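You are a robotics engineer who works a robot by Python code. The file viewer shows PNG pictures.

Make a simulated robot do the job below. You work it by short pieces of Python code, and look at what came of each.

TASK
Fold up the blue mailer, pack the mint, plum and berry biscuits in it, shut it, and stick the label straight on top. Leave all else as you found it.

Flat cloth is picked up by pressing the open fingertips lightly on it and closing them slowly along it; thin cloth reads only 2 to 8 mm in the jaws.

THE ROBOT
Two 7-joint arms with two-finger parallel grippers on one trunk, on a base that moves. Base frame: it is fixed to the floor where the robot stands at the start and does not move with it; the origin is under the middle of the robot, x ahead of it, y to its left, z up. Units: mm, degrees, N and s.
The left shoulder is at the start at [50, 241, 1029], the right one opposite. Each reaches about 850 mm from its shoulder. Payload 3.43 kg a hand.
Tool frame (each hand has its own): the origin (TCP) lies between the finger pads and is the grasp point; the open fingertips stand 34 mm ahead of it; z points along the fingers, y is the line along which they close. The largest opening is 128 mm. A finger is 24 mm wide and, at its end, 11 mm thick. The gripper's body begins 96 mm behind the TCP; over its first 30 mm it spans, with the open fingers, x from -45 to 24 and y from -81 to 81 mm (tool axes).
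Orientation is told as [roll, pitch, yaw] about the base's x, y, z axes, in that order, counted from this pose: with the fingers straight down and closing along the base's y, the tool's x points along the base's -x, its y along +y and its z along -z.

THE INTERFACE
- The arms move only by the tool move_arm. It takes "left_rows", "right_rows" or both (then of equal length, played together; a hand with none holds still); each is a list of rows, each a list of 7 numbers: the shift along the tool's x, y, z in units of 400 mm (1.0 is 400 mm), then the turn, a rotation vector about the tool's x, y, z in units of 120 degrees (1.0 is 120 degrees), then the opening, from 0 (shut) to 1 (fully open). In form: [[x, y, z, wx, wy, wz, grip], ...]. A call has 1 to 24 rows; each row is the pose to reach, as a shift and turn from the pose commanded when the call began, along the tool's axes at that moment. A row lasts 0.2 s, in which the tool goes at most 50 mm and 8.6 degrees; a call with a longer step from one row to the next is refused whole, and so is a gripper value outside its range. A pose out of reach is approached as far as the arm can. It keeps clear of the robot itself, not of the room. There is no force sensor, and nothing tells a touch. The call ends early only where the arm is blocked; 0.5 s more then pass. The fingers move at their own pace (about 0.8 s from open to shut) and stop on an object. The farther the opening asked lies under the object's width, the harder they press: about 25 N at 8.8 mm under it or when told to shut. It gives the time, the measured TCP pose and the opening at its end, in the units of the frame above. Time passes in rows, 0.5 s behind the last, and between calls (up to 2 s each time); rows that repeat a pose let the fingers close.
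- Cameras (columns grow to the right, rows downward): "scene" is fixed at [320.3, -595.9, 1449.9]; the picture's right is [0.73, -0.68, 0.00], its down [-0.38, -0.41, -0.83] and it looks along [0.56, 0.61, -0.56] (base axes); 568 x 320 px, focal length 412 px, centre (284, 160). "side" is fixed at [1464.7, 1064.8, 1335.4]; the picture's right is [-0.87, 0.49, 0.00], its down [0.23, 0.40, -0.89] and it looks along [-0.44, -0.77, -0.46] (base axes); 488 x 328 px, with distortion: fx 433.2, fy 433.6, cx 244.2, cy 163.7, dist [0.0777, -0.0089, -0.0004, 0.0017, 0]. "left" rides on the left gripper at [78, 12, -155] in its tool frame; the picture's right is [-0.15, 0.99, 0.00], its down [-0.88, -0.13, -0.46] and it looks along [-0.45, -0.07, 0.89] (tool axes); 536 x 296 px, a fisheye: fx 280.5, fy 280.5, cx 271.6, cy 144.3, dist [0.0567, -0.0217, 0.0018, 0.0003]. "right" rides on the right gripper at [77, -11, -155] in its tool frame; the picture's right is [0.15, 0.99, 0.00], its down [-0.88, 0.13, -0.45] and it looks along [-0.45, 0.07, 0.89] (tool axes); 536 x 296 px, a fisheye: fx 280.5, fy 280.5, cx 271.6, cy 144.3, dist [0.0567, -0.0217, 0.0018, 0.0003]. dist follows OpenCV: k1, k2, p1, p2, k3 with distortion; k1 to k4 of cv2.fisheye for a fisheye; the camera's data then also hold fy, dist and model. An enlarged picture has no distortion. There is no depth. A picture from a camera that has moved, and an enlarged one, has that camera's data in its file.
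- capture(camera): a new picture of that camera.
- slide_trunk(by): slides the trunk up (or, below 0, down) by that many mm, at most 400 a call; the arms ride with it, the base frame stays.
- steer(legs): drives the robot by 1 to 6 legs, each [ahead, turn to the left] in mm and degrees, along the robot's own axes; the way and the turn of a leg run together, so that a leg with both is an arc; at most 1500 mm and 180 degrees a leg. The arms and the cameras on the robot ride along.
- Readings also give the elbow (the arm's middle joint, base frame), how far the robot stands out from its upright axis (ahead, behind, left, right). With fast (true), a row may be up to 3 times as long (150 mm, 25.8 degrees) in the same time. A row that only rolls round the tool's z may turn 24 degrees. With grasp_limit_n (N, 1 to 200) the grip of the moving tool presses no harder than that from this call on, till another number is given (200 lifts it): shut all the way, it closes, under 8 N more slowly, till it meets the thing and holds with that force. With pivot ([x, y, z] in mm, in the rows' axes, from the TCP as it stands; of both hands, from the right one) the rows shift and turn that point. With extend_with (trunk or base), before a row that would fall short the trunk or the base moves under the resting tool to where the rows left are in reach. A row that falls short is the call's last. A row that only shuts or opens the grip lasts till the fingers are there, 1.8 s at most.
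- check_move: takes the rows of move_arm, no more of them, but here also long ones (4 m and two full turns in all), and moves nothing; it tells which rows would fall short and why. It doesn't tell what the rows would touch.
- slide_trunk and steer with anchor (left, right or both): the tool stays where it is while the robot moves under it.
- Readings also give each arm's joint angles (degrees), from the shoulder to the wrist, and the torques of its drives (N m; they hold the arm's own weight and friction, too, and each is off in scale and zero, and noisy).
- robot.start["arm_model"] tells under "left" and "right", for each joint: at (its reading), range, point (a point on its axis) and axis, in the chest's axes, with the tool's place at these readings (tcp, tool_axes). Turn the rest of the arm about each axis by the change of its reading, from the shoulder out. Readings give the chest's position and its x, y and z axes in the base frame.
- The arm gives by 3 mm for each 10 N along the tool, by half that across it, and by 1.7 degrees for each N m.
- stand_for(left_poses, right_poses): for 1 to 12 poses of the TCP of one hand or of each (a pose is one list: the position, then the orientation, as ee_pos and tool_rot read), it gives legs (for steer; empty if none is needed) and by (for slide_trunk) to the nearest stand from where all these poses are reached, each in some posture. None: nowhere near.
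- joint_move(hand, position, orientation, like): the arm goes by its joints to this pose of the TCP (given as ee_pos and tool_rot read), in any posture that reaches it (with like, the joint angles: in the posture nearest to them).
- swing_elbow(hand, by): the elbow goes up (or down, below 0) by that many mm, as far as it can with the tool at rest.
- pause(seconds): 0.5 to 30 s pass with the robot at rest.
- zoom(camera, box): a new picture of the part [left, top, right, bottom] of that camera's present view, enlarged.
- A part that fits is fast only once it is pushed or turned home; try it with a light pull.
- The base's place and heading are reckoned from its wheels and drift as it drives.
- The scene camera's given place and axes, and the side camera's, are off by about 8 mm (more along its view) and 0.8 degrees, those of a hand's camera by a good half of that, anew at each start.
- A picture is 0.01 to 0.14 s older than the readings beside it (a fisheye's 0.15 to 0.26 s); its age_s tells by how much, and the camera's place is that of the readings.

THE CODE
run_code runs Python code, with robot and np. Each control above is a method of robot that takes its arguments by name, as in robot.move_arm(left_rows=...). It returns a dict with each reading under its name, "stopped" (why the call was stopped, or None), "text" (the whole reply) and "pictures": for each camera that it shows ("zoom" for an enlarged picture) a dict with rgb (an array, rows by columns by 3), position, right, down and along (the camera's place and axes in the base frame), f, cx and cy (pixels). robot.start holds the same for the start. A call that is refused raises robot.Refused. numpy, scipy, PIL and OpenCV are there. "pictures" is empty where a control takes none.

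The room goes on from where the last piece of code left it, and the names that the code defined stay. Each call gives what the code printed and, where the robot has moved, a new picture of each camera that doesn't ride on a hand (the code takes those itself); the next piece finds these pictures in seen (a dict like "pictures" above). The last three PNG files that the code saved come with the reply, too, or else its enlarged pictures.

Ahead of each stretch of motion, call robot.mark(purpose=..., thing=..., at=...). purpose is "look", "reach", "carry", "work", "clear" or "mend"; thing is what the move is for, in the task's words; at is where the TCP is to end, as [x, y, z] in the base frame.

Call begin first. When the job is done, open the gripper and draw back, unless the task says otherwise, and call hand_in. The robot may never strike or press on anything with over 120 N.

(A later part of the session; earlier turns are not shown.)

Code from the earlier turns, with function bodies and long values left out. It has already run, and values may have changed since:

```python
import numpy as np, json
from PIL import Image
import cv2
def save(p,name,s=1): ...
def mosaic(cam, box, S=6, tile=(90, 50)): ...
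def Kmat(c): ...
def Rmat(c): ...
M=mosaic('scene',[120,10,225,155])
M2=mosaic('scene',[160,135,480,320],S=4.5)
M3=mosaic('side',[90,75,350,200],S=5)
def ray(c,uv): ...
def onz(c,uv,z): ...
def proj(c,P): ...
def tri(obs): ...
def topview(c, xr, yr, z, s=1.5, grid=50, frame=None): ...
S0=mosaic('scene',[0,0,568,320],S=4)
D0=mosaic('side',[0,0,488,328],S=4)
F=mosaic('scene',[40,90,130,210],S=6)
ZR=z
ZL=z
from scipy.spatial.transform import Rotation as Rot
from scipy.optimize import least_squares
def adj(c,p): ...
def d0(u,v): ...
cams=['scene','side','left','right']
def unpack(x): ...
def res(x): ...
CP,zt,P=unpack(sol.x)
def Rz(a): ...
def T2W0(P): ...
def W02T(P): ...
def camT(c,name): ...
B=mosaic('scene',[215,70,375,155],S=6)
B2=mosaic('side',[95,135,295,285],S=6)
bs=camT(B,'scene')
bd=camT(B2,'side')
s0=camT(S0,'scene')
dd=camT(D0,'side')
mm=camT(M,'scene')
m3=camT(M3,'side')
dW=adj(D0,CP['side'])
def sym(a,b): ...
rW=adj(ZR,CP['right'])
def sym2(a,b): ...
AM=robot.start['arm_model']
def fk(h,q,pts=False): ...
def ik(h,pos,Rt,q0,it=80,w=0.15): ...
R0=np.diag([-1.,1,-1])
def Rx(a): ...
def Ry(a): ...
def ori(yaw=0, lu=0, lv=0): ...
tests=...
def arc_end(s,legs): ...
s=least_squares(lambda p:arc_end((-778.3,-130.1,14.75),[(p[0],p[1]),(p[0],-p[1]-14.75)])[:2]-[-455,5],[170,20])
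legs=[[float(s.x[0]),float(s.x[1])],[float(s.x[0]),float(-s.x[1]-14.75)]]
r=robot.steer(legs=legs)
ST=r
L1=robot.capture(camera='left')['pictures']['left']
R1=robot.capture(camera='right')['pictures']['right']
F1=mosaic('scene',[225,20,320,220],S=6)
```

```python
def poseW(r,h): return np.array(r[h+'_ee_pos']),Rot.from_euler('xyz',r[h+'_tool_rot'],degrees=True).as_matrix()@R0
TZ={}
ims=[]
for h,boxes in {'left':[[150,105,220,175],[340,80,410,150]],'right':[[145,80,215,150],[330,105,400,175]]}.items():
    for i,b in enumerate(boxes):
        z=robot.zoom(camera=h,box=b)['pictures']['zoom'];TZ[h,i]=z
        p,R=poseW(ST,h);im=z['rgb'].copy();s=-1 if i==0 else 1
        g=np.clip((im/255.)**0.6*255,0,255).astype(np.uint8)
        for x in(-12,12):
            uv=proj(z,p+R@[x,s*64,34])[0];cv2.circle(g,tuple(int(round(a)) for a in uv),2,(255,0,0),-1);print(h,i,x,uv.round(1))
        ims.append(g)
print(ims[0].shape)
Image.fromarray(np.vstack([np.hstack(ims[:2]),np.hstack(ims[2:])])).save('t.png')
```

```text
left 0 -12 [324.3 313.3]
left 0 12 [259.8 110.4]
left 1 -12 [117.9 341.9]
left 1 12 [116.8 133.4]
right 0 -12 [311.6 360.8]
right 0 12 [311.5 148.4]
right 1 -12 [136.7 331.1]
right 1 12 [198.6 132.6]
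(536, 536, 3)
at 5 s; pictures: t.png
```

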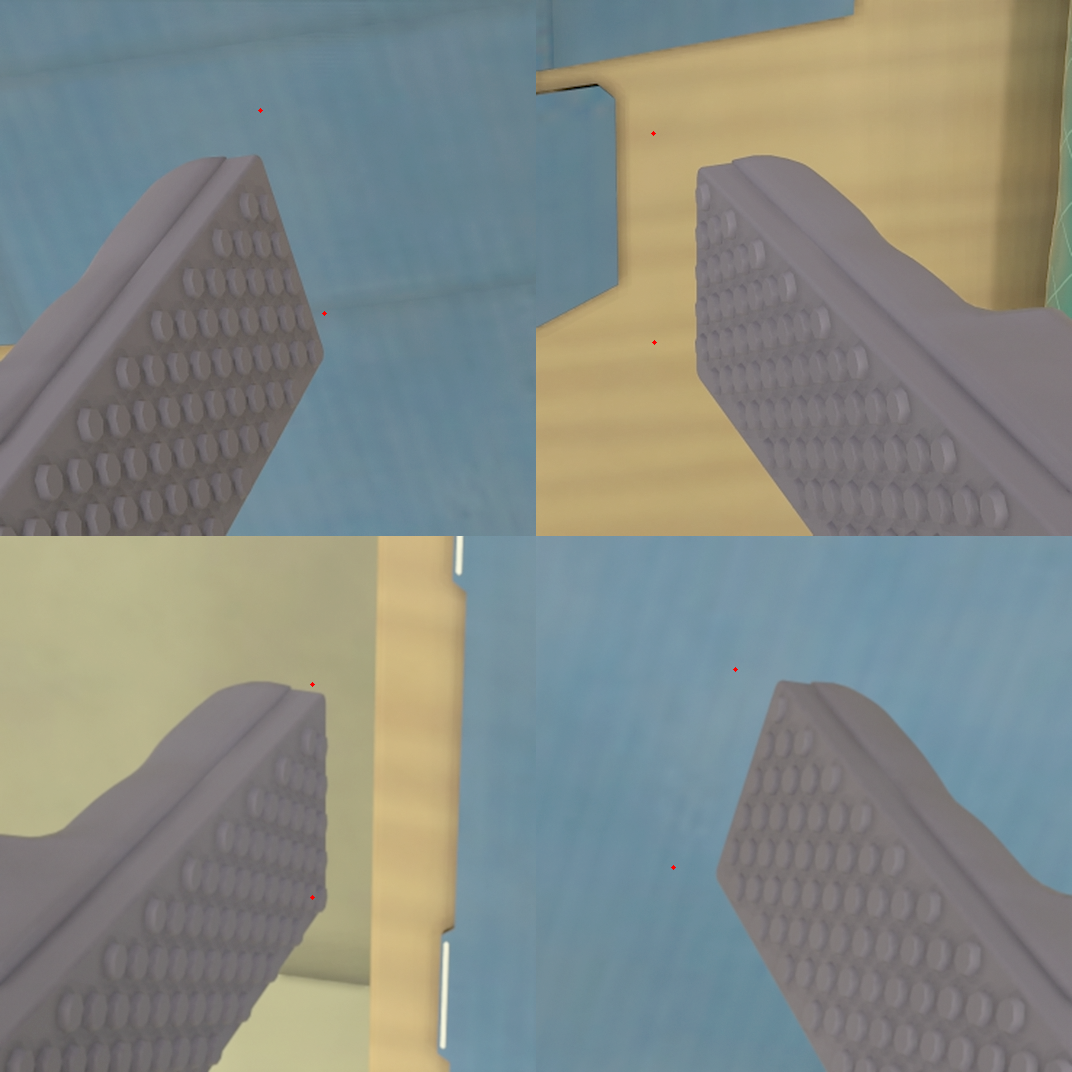

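```python
from scipy.ndimage import map_coordinates
ZL1b=robot.zoom(camera='left',box=[250,0,400,150])['pictures']['zoom'];ZL1c=robot.zoom(camera='left',box=[40,0,200,160])['pictures']['zoom'];ZL1d=robot.zoom(camera='left',box=[180,110,340,270])['pictures']['zoom']
ZR1b=robot.zoom(camera='right',box=[190,0,400,210])['pictures']['zoom'];ZR1c=robot.zoom(camera='right',box=[380,10,536,220])['pictures']['zoom']
def handadj(c,p,R):
    # p: corrections in tool axes
    return adj(c,np.r_[R@p[:3],R@p[3:6]])
def toframe(c,O,A):
    c=dict(c);c['position']=(np.array(c['position'])-O)@Rz(A)
    for k in('right','down','along'): c[k]=np.array(c[k])@Rz(A)
    return c
def segs(d):
    a,b,c,dd_,e,f1,f2=d;S=[]
    for s in(1,-1):
        S+=[((-a,s*20),(-a,s*138),(-1,0)),((-33,s*b),(33,s*b),(0,s)),((80,s*b),(96,s*b),(0,s)),((-96,s*b),(-80,s*b),(0,s)),
            ((120,s*c),(160,s*c),(0,s)),((-160,s*c),(-120,s*c),(0,s)),((282,s*dd_),(357,s*dd_),(0,s)),((e,s*5),(e,s*100),(1,0))]
        for t in(1,-1): S+=[((t*f1,s*252),(t*f2,s*302),(t,0))]
    return S
def samples(d,n=5):
    Pp=[];N=[]
    for a,b,nn in segs(d):
        for t in np.linspace(0,1,n): Pp.append(np.array(a)*(1-t)+np.array(b)*t);N.append(nn)
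    return np.array(Pp),np.array(N,float)
TH=3.0
def sil(c,Pp,N):
    top=((np.array(c['position'])[:2]-Pp)*N).sum(1)<0
    return np.column_stack([Pp,np.where(top,TH,0)])
def find_edges(c,Pp,N,rng=7):
    X=sil(c,Pp,N);t=np.arange(-rng,rng+.01,0.2);out=[]
    im=c['rgb'].astype(float);H,W=im.shape[:2]
    for i in range(len(X)):
        uv=proj(c,X[i]+np.outer(t,np.r_[N[i],0]))
        if uv.min()<2 or uv[:,0].max()>W-3 or uv[:,1].max()>H-3: continue
        pr=np.array([map_coordinates(im[...,k],[uv[:,1]-.5,uv[:,0]-.5],order=1) for k in range(3)])
        a=pr[:,:6].mean(1);b=pr[:,-6:].mean(1)
        if not(a[2]>a[0]*1.25 and b[0]>b[2]*1.5 and b[0]>b[1]*1.12 and b[0]>a[0]+45): continue
        thr=(a[0]+b[0])/2;k=np.where(pr[0]<thr)[0][-1]
        if k>=len(t)-1: continue
        w=(thr-pr[0,k])/(pr[0,k+1]-pr[0,k]);out.append((i,uv[k]*(1-w)+uv[k+1]*w))
    return out
p0L,R0L=poseW(robot.start,'left');p0R,R0R=poseW(robot.start,'right');p1L,R1L=poseW(ST,'left');p1R,R1R=poseW(ST,'right')
views=[(M2,'scene',0,None),(M3,'side',0,None),(ZL,'left',0,R0L),(ZR,'right',0,R0R)]+[(v,'left',1,R1L) for v in(ZL1b,ZL1c,ZL1d)]+[(v,'right',1,R1R) for v in (ZR1b,ZR1c)]
def un(x): return dict(scene=x[0:6],side=x[6:12],left=x[12:18],right=x[18:24],O=[np.r_[x[24:26],x[30]],np.r_[x[27:29],x[30]]],A=[x[26],x[29]],d=x[31:38],pad=x[38:41],n=x[41:65].reshape(4,6))
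def vcam(v,name,st,R,U):
    if R is None: return toframe(adj(v,U[name]),U['O'][0],U['A'][0])
    return toframe(handadj(v,U[name]+U['n'][2*st+(name=='right')],R),U['O'][st],U['A'][st])
x=np.zeros(65);x[0:6]=CP['scene'];x[6:12]=CP['side'];x[12:18]=np.r_[R0@CP['left'][:3],R0@CP['left'][3:]];x[18:24]=np.r_[R0@CP['right'][:3],R0@CP['right'][3:]]
x[24:31]=[786.5,-73.8,-14.75,786.5,-73.8,-14.75,798.5];x[31:38]=[184,307.5,248,205.5,465,103,101];x[38:41]=[12,64.6,34]
tipobs=[('left',0,1,(259,155)),('left',0,-1,(324,357)),('left',1,1,(161,168)),('left',1,-1,(161,373)),('right',0,1,(325,158)),('right',0,-1,(325,366)),('right',1,1,(243,145)),('right',1,-1,(181,341))]
fx=[(F,'scene',0,p0L,R0L,1,1,(303/1.4,643/1.4)),(F,'scene',0,p0L,R0L,-1,1,(403/1.4,608/1.4)),(F1,'scene',1,p1L,R1L,1,1,(142,362)),(F1,'scene',1,p1L,R1L,-1,1,(194,352)),(F1,'scene',1,p1R,R1R,1,1,(254,1132)),(F1,'scene',1,p1R,R1R,-1,1,(329,1108)),
(D0,'side',0,p0L,R0L,-1,-1,d0(333,309)),(D0,'side',0,p0L,R0L,1,-1,d0(365,307)),(D0,'side',0,p0R,R0R,-1,-1,d0(144,292)),(D0,'side',0,p0R,R0R,1,-1,d0(171,290))]
def res2(x,E):
    U=un(x);r=[];Pp,N=samples(U['d'])
    for (v,name,st,R),e in zip(views,E):
        if not e: continue
        c=vcam(v,name,st,R,U);idx=[i for i,_ in e];X=sil(c,Pp,N)[idx]
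        d=ray(c,[uv for _,uv in e]);o=c['position'];Q=o+d*((X[:,2]-o[2])/d[:,2])[:,None]
        r+=list(((Q-X)[:,:2]*N[idx]).sum(1)/(1.5 if name=='side' else 0.8))
    pw,py,pz=U['pad']
    for h,i,s,uv in tipobs:
        p,R=(p1L,R1L) if h=='left' else (p1R,R1R)
        r+=list((proj(handadj(TZ[h,i],U[h],R),p+R@[s*pw,(2*i-1)*py,pz])[0]-uv)/2.0)
    for v,name,st,p,R,sx,sy,uv in fx:
        X=(p+R@[sx*pw,sy*py,pz]-U['O'][st])@Rz(U['A'][st])
        r+=list((proj(vcam(v,name,0,None,U),X)[0]-uv)/2.0)
    for c in cams:
        s=(6,0.6) if c in('scene','side') else (3.5,0.35)
        r+=list(U[c][:3]/s[0])+list(U[c][3:]/s[1])
    r+=list((U['n']/[.5,.5,.5,.08,.08,.08]).ravel())+list((U['pad']-[12,64.4,34])/[.5,.4,.4])
    return np.array(r)
for it in range(3):
    U=un(x);Pp,N=samples(U['d'])
    E=[find_edges(vcam(*v,U),Pp,N,rng=[12,7,5][it]) for v in views]
    sol=least_squares(res2,x,args=(E,),loss='soft_l1');x=sol.x
    print([len(e) for e in E],sol.cost)
U=un(x);sd=np.sqrt(np.diag(np.linalg.inv(sol.jac.T@sol.jac)))
for k in U: print(k,np.round(U[k],2))
print(sd[24:41].round(2));print(sol.fun[-90:-50].round(1))
```

```text
[65, 54, 26, 7, 19, 35, 5, 35, 36] 21.95649385389858
[65, 74, 29, 7, 20, 35, 5, 39, 43] 21.040474859566977
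[65, 55, 29, 6, 20, 35, 5, 39, 43] 19.188349347597246
Traceback (most recent call last):
  File "code14", line 76, in <module>
    U=un(x);sd=np.sqrt(np.diag(np.linalg.inv(sol.jac.T@sol.jac)))
                               ~~~~~~~~~~~~~^^^^^^^^^^^^^^^^^^^
numpy.linalg.LinAlgError: Singular matrix
at 5 s; pictures: 132_zoom.png, 133_zoom.png, 134_zoom.png
```

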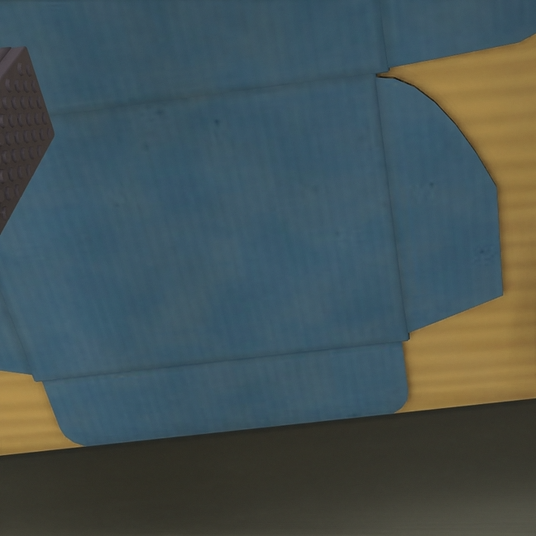

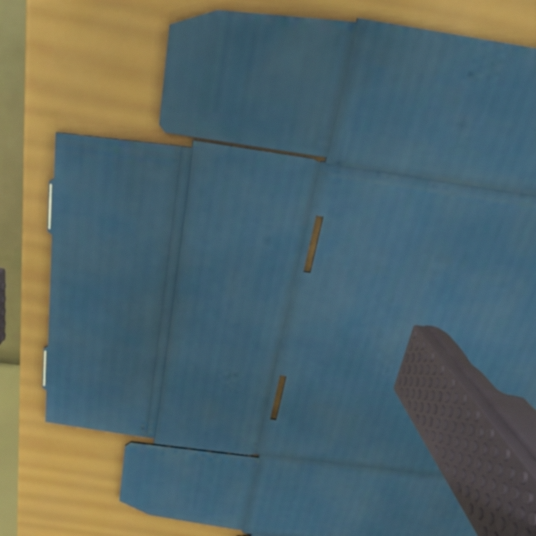

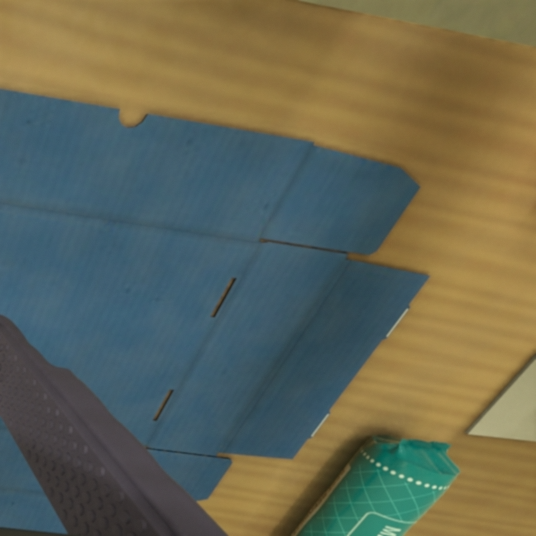

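```python
U=un(x);sd=np.sqrt(np.diag(np.linalg.inv(sol.jac.T@sol.jac+1e-4*np.eye(65))))
for k in U: print(k,np.round(U[k],2))
print(sd[24:41].round(2));print(sol.fun[-87:-51].round(1))
```

```text
scene [10.99  7.7  -1.34 -0.18 -0.24 -0.21]
side [-3.21 -4.65  0.36  0.24 -0.22  0.31]
left [ 1.71 -1.39  7.23  0.13 -0.04  0.13]
right [-0.78 -3.08  3.94 -0.03 -0.07  0.01]
O [[784.   -76.4  800.06]
 [787.83 -81.1  800.06]]
A [-14.79 -14.92]
d [1.8294000e+02 3.0480000e+02 2.4537000e+02 2.0320000e+02 1.4175038e+05
 1.0273000e+02 1.0069000e+02]
pad [11.6  64.52 33.92]
n [[-0.35  0.   -0.09 -0.   -0.07 -0.02]
 [ 0.37  0.21  0.31 -0.01  0.17 -0.04]
 [-0.09 -0.12 -0.24  0.06  0.   -0.04]
 [ 0.17  0.03  0.05 -0.01 -0.03  0.02]]
[9.4e-01 8.3e-01 1.1e-01 6.0e-01 5.8e-01 8.0e-02 9.6e-01 4.5e-01 6.1e-01
 5.1e-01 4.7e-01 1.0e+02 2.9e-01 2.9e-01 1.0e-01 2.8e-01 4.1e-01]
[ 0.1 -0.4 -0.  -1.8  0.2  0.3 -0.2  0.7 -0.  -0.1 -0.3  0.3  0.3  0.4
 -0.3 -0.2 -0.1 -0.2 -0.2 -1.1 -0.9  1.3  1.4  0.6 -0.3  0.3  0.1 -0.6
  0.6  0.7 -0.4 -0.4  0.4  0.2 -0.5 -0.5]
at 5 s; pictures: none, as the robot has not moved
```

```python
from scipy.spatial.transform import Slerp
FR=dict(O=U['O'][1].copy(),A=float(U['A'][1]))
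def poseT(r,h):
    p,R=poseW(r,h);return (p-FR['O'])@Rz(FR['A']),Rz(FR['A']).T@R
def T2W(p): return (Rz(FR['A'])@np.array(p,float)+FR['O'])
CMD={h:poseT(ST,h)+(128.,) for h in('left','right')}
LAST={'r':ST}
def tp(pt,R,loc=(0,0,34),g=None):
    return (np.array(pt,float)-R@np.array(loc,float),R,g)
def interp(a,b,t):
    R=Rot.from_rotvec(Rot.from_matrix(b[1]@a[1].T).as_rotvec()*t).as_matrix()@a[1]
    return (a[0]*(1-t)+b[0]*t,R,a[2]*(1-t)+b[2]*t)
def dist(a,b): return np.linalg.norm(a[0]-b[0]),np.degrees(Rot.from_matrix(b[1]@a[1].T).magnitude())
def line(a,b,mm=40,dg=8,n=None):
    d,an=dist(a,b);n=n or max(1,int(np.ceil(max(d/mm,an/dg)-1e-6)))
    return [interp(a,b,(i+1)/n) for i in range(n)]
def flow(wps,mm=40,dg=8,n=None,rnd=0.35,ease=True):
    # polyline with rounded corners, resampled at an even pace that eases out
    dense=[wps[0]]
    for i in range(1,len(wps)-1):
        a,b,c=wps[i-1],wps[i],wps[i+1]
        s=interp(b,a,rnd);e=interp(b,c,rnd)
        dense+=line(dense[-1],s,n=12)
        dense+=[interp(interp(s,b,t),interp(b,e,t),t) for t in np.linspace(0,1,13)[1:]]
    dense+=line(dense[-1],wps[-1],n=12)
    cs=np.r_[0,np.cumsum([max(dist(a,b)[0]/mm,dist(a,b)[1]/dg,abs(a[2]-b[2])/30,1e-6) for a,b in zip(dense,dense[1:])])]
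    m=int(np.ceil(cs[-1]+(1 if ease and cs[-1]>2 else 0)));n=max(n or 0,m,1)
    w=np.ones(n)
    if ease and n>3: w[0]=0.6;w[-1]=0.4
    out=[]
    for s in np.cumsum(w)/w.sum()*cs[-1]:
        k=min(np.searchsorted(cs,s-1e-9),len(cs)-1);k=max(k,1)
        out.append(interp(dense[k-1],dense[k],min(1,(s-cs[k-1])/(cs[k]-cs[k-1]))))
    return out
def rows_of(c,path):
    return [[*map(float,(p-c[0])@c[1]/400),*map(float,np.degrees(Rot.from_matrix(c[1].T@R).as_rotvec())/120),float(np.clip(g/128,0,1))] for p,R,g in path]
def padp(left,right):
    P_={h:list(p) for h,p in(('left',left),('right',right)) if p}
    n=max(len(p) for p in P_.values())
    for h in P_: P_[h]+= [P_[h][-1]]*(n-len(P_[h]))
    return P_,n
def status(r=None):
    r=r or LAST['r']
    for h in('left','right'):
        p,R=poseT(r,h);c=CMD[h]
        print(h,'tcp',p.round(1),'dev',(p-c[0]).round(1),'rot',np.degrees(Rot.from_matrix(R@c[1].T).as_rotvec()).round(1),'w',r[h+'_gripper_width'],'q',np.round(r[h+'_joint angles']).astype(int).tolist(),'tq',r[h+'_joint torques'])
    print('chest',((np.array(r['chest position'])-FR['O'])@Rz(FR['A'])).round(1),'t',r['time'])
def go(left=None,right=None,quiet=False,**kw):
    P_,n=padp(left,right);k=int(np.ceil(n/24));sz=int(np.ceil(n/k))
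    for i in range(0,n,sz):
        r=robot.move_arm(**{h+'_rows':rows_of(CMD[h],P_[h][i:i+sz]) for h in P_},**kw);LAST['r']=r
        if r['stopped']:
            print('STOPPED',r['stopped']);print(r['text'])
            for h in P_: CMD[h]=poseT(r,h)+(P_[h][i:i+sz][-1][2],)
            status();return False
        for h in P_: CMD[h]=P_[h][i:i+sz][-1]
    if not quiet: status()
    return True
def chk(left=None,right=None):
    P_,n=padp(left,right);idx=np.unique(np.round(np.linspace(0,n-1,min(n,24))).astype(int))
    r=robot.check_move(**{h+'_rows':rows_of(CMD[h],[P_[h][i] for i in idx]) for h in P_});print(n,'rows:',r['text'])
def mark(purpose,thing,pose): robot.mark(purpose=purpose,thing=thing,at=[round(float(a),1) for a in T2W(pose[0])])
def fixT(c,name): return toframe(adj(c,U[name]),U['O'][0],U['A'][0])
def handT(c,h):
    return toframe(handadj(c,U[h],poseW(LAST['r'],h)[1]),FR['O'],FR['A'])
def shot(name,box=None):
    c=robot.zoom(camera=name,box=[float(b) for b in box])['pictures']['zoom'] if box else robot.capture(camera=name)['pictures'][name]
    return handT(c,name) if name in('left','right') else fixT(c,name)
def shot_at(name,X,half):
    c=shot(name);uv=proj(c,X)[0];H,W=c['rgb'].shape[:2]
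    hw=half*W/H if name in('scene','side') else half
    return shot(name,[max(0,uv[0]-hw),max(0,uv[1]-half),min(W,uv[0]+hw),min(H,uv[1]+half)])
Image.fromarray(topview(fixT(S0,'scene'),(-200,480),(-330,330),3,s=2,grid=0)).save('top.png')
im=topview(fixT(S0,'scene'),(-200,480),(-330,330),3,s=4,grid=0).astype(float)[...,2]
from scipy.ndimage import gaussian_filter1d
from scipy.signal import find_peaks
for nm,pr,o in [('u',im[:,(330-100)*4:(330+100)*4].mean(1),480),('v floor',im[(480-30)*4:(480+30)*4].mean(0),330),('v back',im[(480-160)*4:(480-120)*4].mean(0),330),('v lid',im[(480-350)*4:(480-280)*4].mean(0),330)]:
    d=gaussian_filter1d(pr,25)-gaussian_filter1d(pr,2);print(nm,[(o-k/4) for k in find_peaks(d,height=3,distance=12)[0]])
RH=ori(90,0,25)
HOLD=tp((0,35,3),RH,(-12,0,34),80.)
RW=ori(-90,-3)
W0=tp((-192,-45,12),RW,(0,-45,34),90.)
pl=flow([CMD['left'],(HOLD[0]+[0,15,70],RH,80.),(HOLD[0]+[0,0,10],RH,80.)])
pr=flow([CMD['right'],(W0[0]+[0,-15,60],RW,90.),W0])
print(HOLD[0],RH.round(2));chk(pl,pr)
```

```text
u [np.float64(467.75), np.float64(462.25), np.float64(392.25), np.float64(182.5), np.float64(105.5), np.float64(-106.25), np.float64(-183.5)]
v floor [np.float64(308.5), np.float64(304.5), np.float64(230.0), np.float64(223.75), np.float64(146.75), np.float64(-146.5), np.float64(-223.25), np.float64(-230.0), np.float64(-276.25)]
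v back [np.float64(249.0), np.float64(245.0), np.float64(143.25), np.float64(-143.25), np.float64(-245.75)]
v lid [np.float64(256.75), np.float64(206.75), np.float64(135.25), np.float64(-135.0), np.float64(-203.5), np.float64(-328.5)]
[-2.66453526e-15  3.84933275e+01  3.88858839e+01] [[-0.   -1.    0.  ]
 [-0.91  0.   -0.42]
 [ 0.42 -0.   -0.91]]
14 rows: every row is in reach
at 5 s; pictures: scene, side, top.png
```

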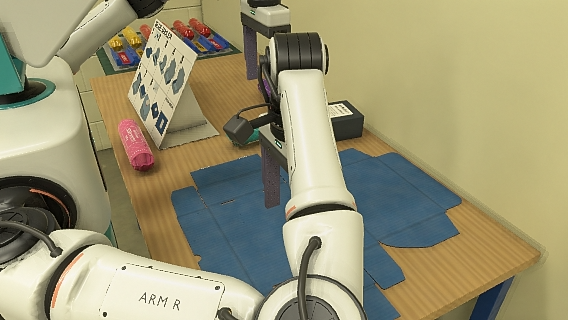

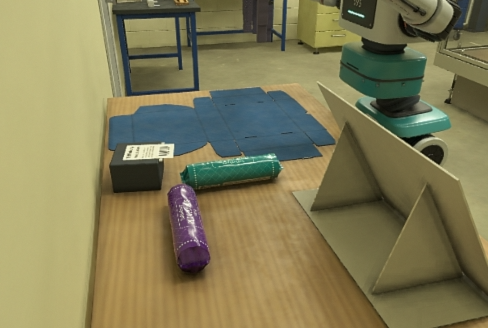

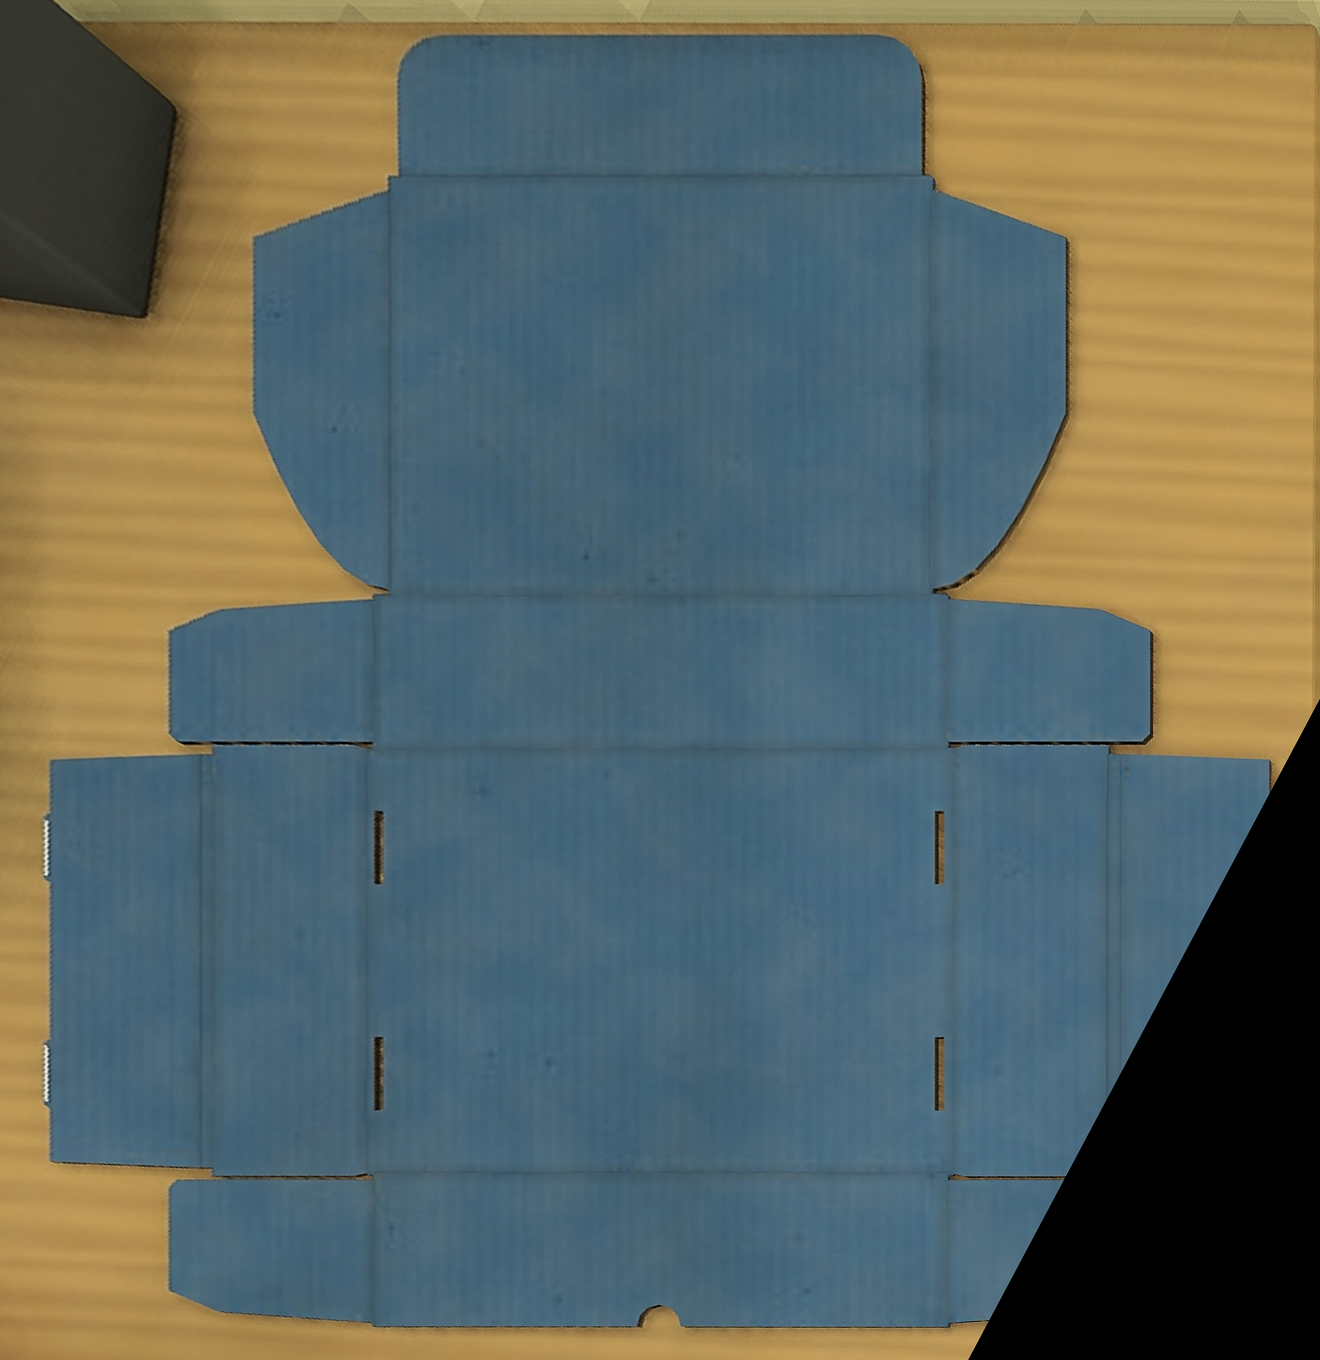

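```python
mark('reach','blue mailer',W0)
go(pl,pr)
a=shot('right');b=shot('left')
def over(c,pts,col=(255,0,0),s=1):
    im=np.array(Image.fromarray(c['rgb']).resize((int(c['rgb'].shape[1]*s),int(c['rgb'].shape[0]*s)),Image.LANCZOS))
    if pts is not None and len(pts):
        for uv in proj(c,pts):
            if np.all(np.isfinite(uv)) and np.abs(uv).max()<5000: cv2.circle(im,(int(round(uv[0]*s-.5)),int(round(uv[1]*s-.5))),1,col,-1)
    return im
def seg(a,b,n=15): return np.linspace(a,b,n)
pts=np.vstack([seg((-183,-140,3),(-183,140,3),29),seg((-105.9,-140,3),(-105.9,140,3),29),seg((105.9,-140,3),(105.9,140,3),29),seg((-100,-146.6,3),(100,-146.6,3)),seg((-100,-304.7,3),(100,-304.7,3))])
Image.fromarray(np.vstack([over(a,pts,s=2.2),over(b,pts,s=2.2)])).save('h.png')
```

```text
left tcp [ 1.5 39.1 50.1] dev [1.5 0.6 1.3] rot [0.4 0.  0.3] w 80.3 q [95, 31, -109, 99, -76, 51, -29] tq [11.09, 2.79, 4.85, 0.97, 0.19, -0.02, -0.09]
right tcp [-150.2  -44.8   46.7] dev [-1.3  0.2 -1.6] rot [-0.2 -0.1 -0.1] w 90.1 q [90, 24, -100, 126, -99, 83, 13] tq [10.19, -0.82, 6.31, 0.49, -0.06, -0.12, 0.06]
chest [-455.3   10.9  328.4] t 9.3
at 9 s; pictures: scene, side, h.png
```

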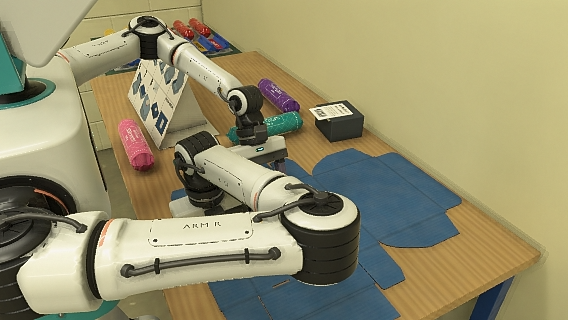

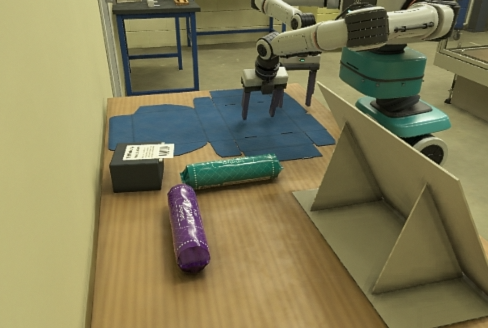

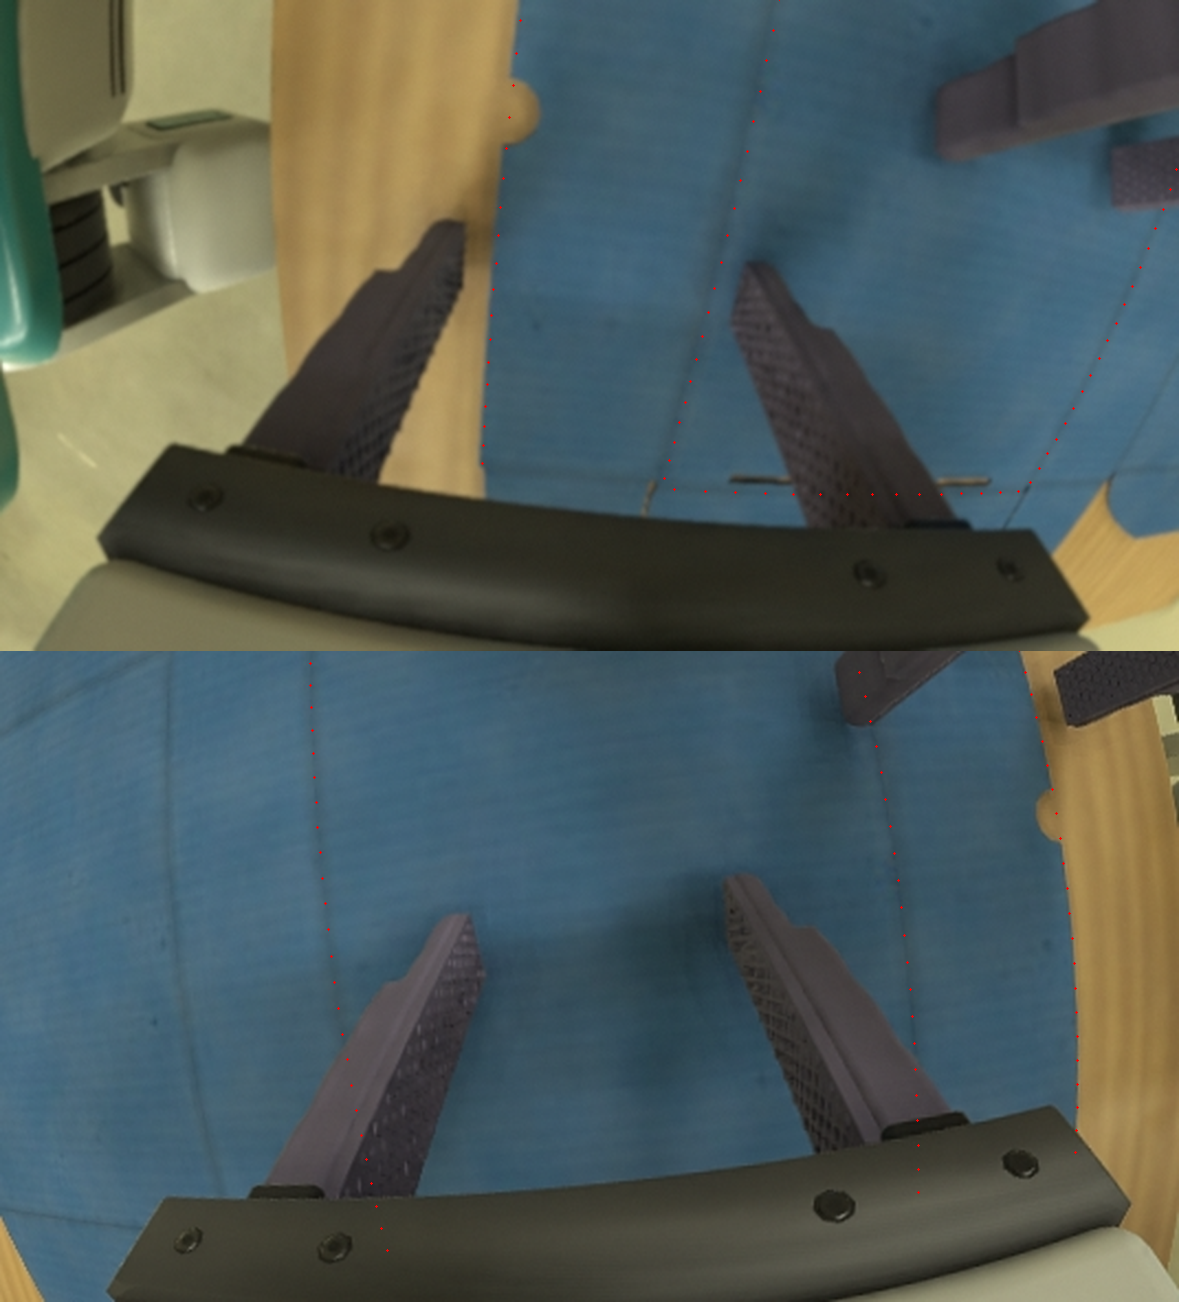

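```python
def sync(h,k=0.7):
    p,R=poseT(LAST['r'],h);CMD[h]=interp(CMD[h],(p,R,CMD[h][2]),k)
sync('left');sync('right')
HP=(HOLD[0]+[0,0,-5],RH,80.)
def padpt(h,loc):
    p,R=poseT(LAST['r'],h);return p+R@np.array(loc,float)
W1=tp((-188,-45,0),RW,(0,-45,34),90.)
mark('reach','blue mailer, front wall',W1)
go(line(CMD['left'],HP,n=3),line(CMD['right'],W1,n=3))
print(padpt('left',(-12,0,34)),padpt('right',(0,-45,34)))
W2=tp((-180,-45,0),RW,(0,-45,34),90.)
go(None,line(W1,W2,n=2))
print(padpt('left',(-12,0,34)),padpt('right',(0,-45,34)))
a=shot_at('right',(-183,-45,0),45);b=shot_at('left',(-183,-45,0),45)
Image.fromarray(np.hstack([over(a,pts),over(b,pts)])).save('h.png')
```

```text
left tcp [ 1.4 39.  38.8] dev [1.4 0.5 5. ] rot [-0.6 -0.2 -0.2] w 80.2 q [94, 31, -109, 98, -76, 50, -30] tq [7.72, 2.42, 2.35, 1.32, -0.08, 0.35, -0.12]
right tcp [-144.9  -43.2   37.2] dev [-0.1  1.8  0.9] rot [-0.3 -0.   0.1] w 90.1 q [89, 24, -101, 125, -100, 82, 12] tq [10.04, 0.08, 6.08, 0.29, -0.04, -0.12, 0.0]
chest [-457.2   11.7  328. ] t 10.4
[ 1.47918695 35.09565396  2.99195313] [-188.06062364  -43.45669201    0.9310767 ]
left tcp [ 1.8 39.  38.9] dev [1.8 0.5 5.1] rot [-0.6 -0.2 -0.1] w 79.8 q [94, 31, -109, 98, -76, 50, -30] tq [7.69, 1.62, 2.28, 1.97, -0.03, 0.4, -0.2]
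right tcp [-139.8  -46.1   36.6] dev [-2.9 -1.1  0.3] rot [-0.3  0.3  0. ] w 91.0 q [89, 24, -101, 124, -100, 82, 10] tq [12.12, 0.72, 6.99, -0.95, -1.4, 0.17, 0.02]
chest [-457.5   11.7  327.8] t 11.1
[ 1.89820135 35.1022115   3.09195313] [-183.13641556  -46.26043292    0.55754978]
at 11 s; pictures: scene, side, h.png
```

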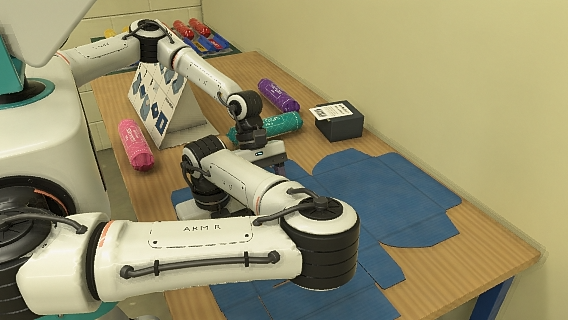

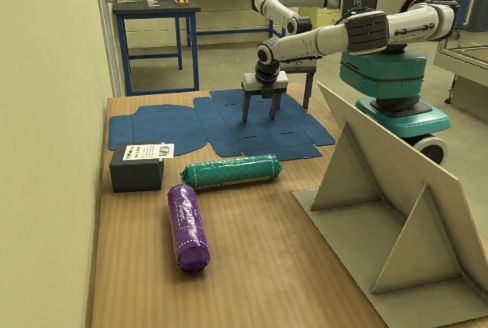

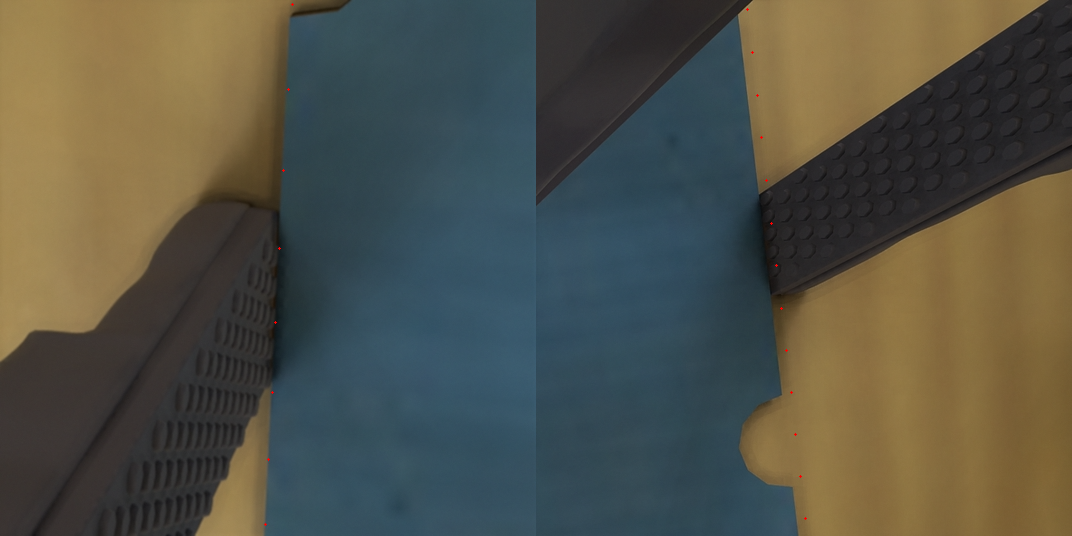

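```python
def farc(th,r=74.0,R=RW,w=90.):
    t=np.radians(th);return tp((-105.9-r*np.cos(t),-45,1.2+r*np.sin(t)),R,(0,-w/2,34),w)
mark('work','blue mailer, front wall',farc(100))
go(None,[farc(t) for t in(2,6,12,19,27,35)])
pp=padpt('right',(0,-45,34));print(pp,np.hypot(pp[0]+105.9,pp[2]-1.5))
a=shot('right');b=shot('left');c=shot('side',[200,50,360,180])
Image.fromarray(np.vstack([over(a,None,s=2),over(b,None,s=2)])).save('h.png');save(c,'s.png',2)
```

```text
left tcp [ 1.6 40.  39.2] dev [1.6 1.5 5.4] rot [-0.6 -0.1 -0.1] w 79.8 q [93, 31, -109, 98, -76, 50, -30] tq [7.86, 2.12, 2.18, 2.16, -0.02, 0.51, -0.21]
right tcp [-122.9  -45.    80.8] dev [0.5 0.  0.9] rot [ 0.2  0.1 -0.1] w 89.8 q [94, 25, -96, 123, -93, 84, 7] tq [11.07, -0.76, 6.68, -0.01, -0.03, -0.01, 0.02]
chest [-456.2   10.6  329.9] t 12.7
[-166.1201119   -44.78355661   44.60618151] 74.05811745474597
at 13 s; pictures: scene, side, h.png, s.png
```

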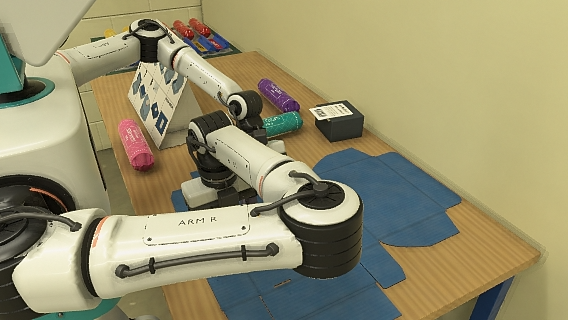

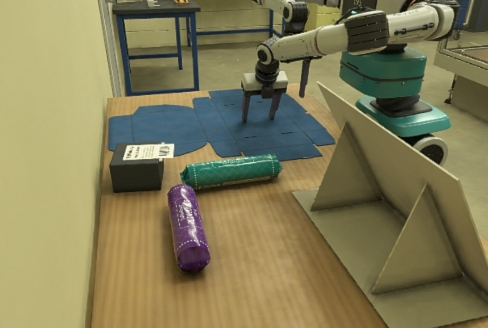

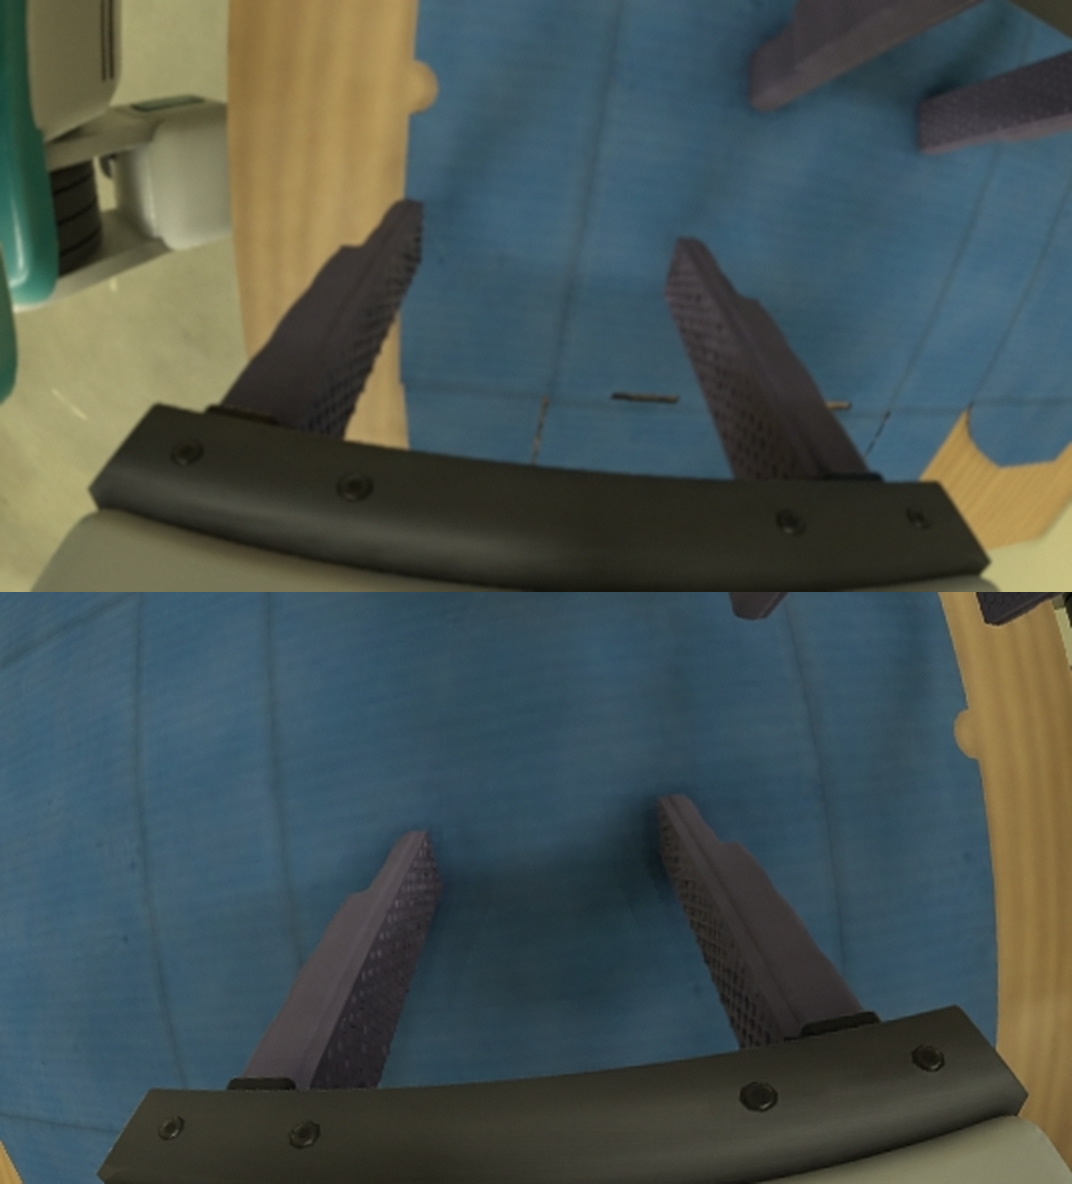

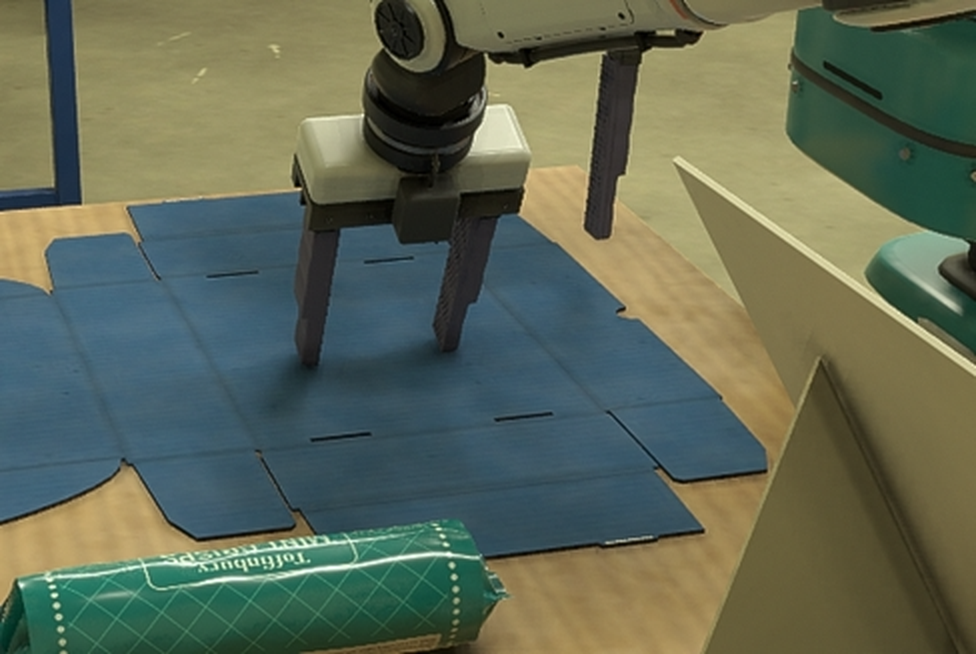

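```python
def outline():
    L=[]
    for s in(1,-1):
        L+=[seg((-183,0,3),(-183,s*143,3)),seg((-105.9,0,3),(-105.9,s*143,3)),seg((105.9,0,3),(105.9,s*143,3)),seg((-100,s*146.6,3),(100,s*146.6,3)),seg((-100,s*304.7,3),(100,s*304.7,3)),seg((-163,s*245.4,3),(-114,s*245.4,3),6),seg((163,s*245.4,3),(114,s*245.4,3),6),seg((-181,s*144,3),(-175,s*220,3),8),seg((182.7,0,3),(182.7,s*143,3))]
    return np.vstack(L)
OL=outline()
c=shot('side',[255,115,345,175]);a=shot('right',[150,0,330,180]);b=shot('left',[400,0,536,200])
Image.fromarray(over(c,OL,s=2.4)).save('s.png')
Image.fromarray(np.hstack([over(a,OL,s=1.4),over(b,OL,s=1.4)])).save('h.png')
c=shot('scene',[160,170,260,290]);Image.fromarray(over(c,OL,s=2)).save('c.png')
```

```text
at 13 s; pictures: s.png, h.png, c.png
```

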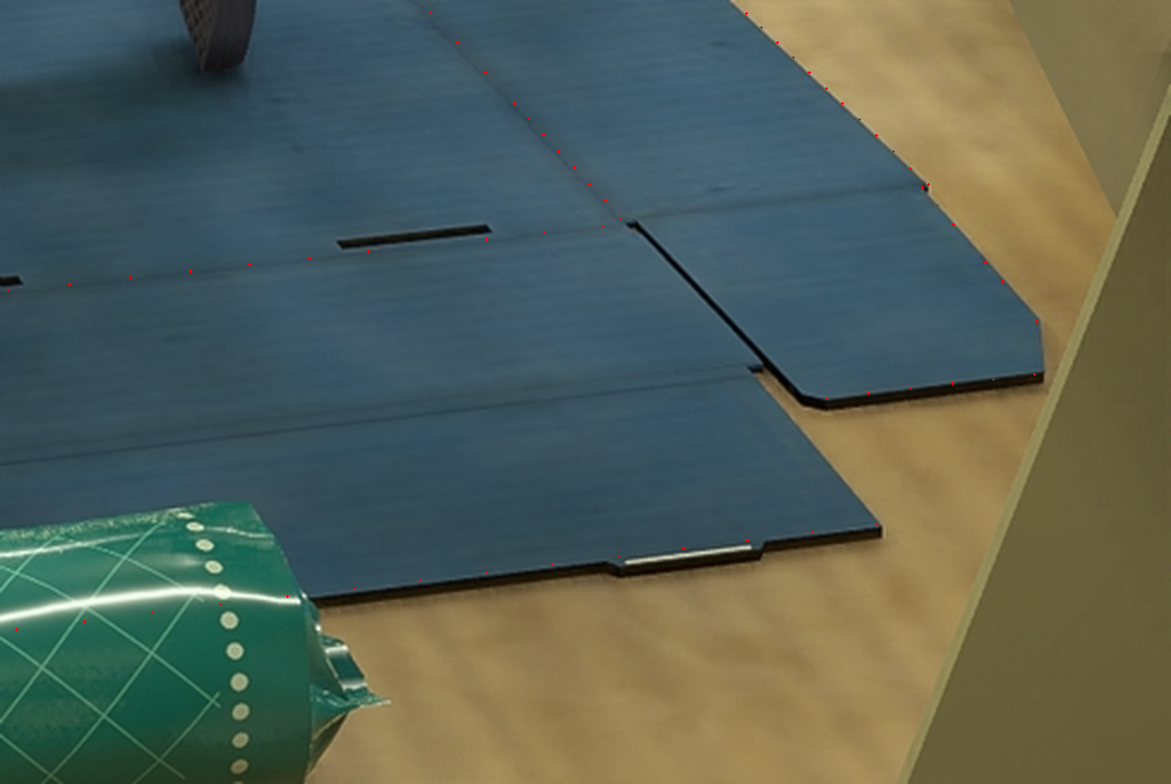

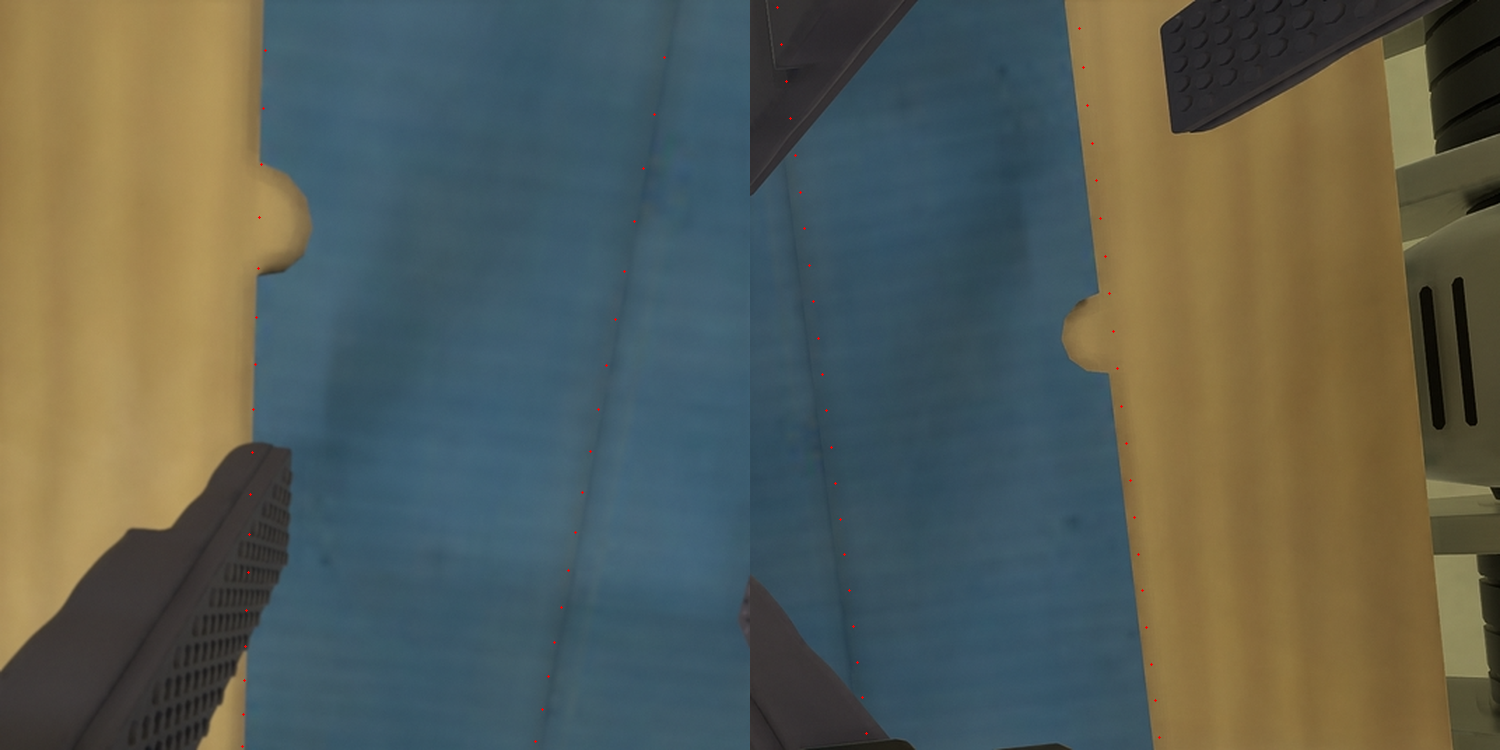

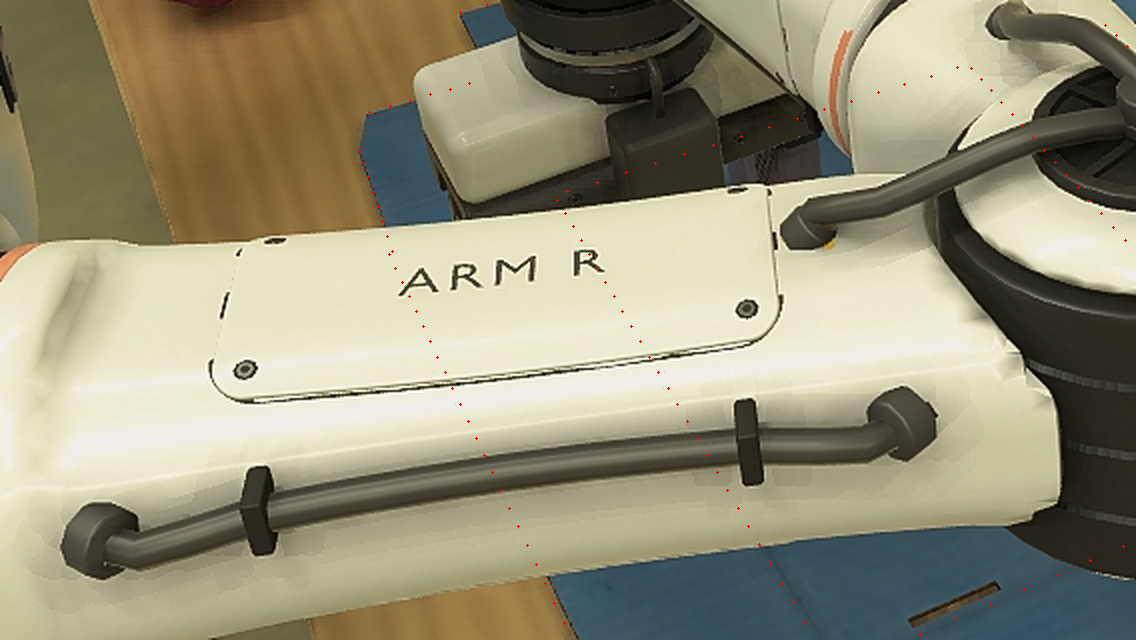

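```python
RW=ori(-90,-2.5)
VW=-35
HP=(HOLD[0]+[0,0,-10],RH,80.)
W1=tp((-188,VW,-0.7),RW,(0,-45,34),90.)
W2=tp((-176,VW,-0.7),RW,(0,-45,34),90.)
mark('mend','blue mailer, front wall',W2)
pr=flow([CMD['right'],tp((-192,VW,18),RW,(0,-45,34),90.),W1],mm=25)+line(W1,W2,n=2)
go(line(CMD['left'],HP,n=3),pr)
print(padpt('left',(-12,0,34)),padpt('right',(0,-45.5,34)))
a=shot_at('right',(-183,VW,0),30);b=shot_at('left',(-183,VW,0),30)
Image.fromarray(np.hstack([over(a,OL),over(b,OL)])).save('h.png')
```

```text
left tcp [ 1.8 39.9 39.2] dev [ 1.8  1.4 10.4] rot [-0.7 -0.2 -0.1] w 79.5 q [93, 31, -109, 98, -76, 50, -30] tq [5.54, 0.89, 0.38, 2.27, -0.02, 0.7, -0.34]
right tcp [-136.   -36.1   34.5] dev [-3.5 -1.1 -0.7] rot [-0.1  0.8  0.2] w 91.5 q [89, 22, -101, 121, -98, 82, 10] tq [12.91, 1.76, 7.29, -1.69, -2.0, 0.32, -0.01]
chest [-457.6   10.5  329.3] t 14.3
[ 1.95612941 35.98655383  3.39876012] [-180.5082616   -36.28568619   -0.79569432]
at 14 s; pictures: scene, side, h.png
```

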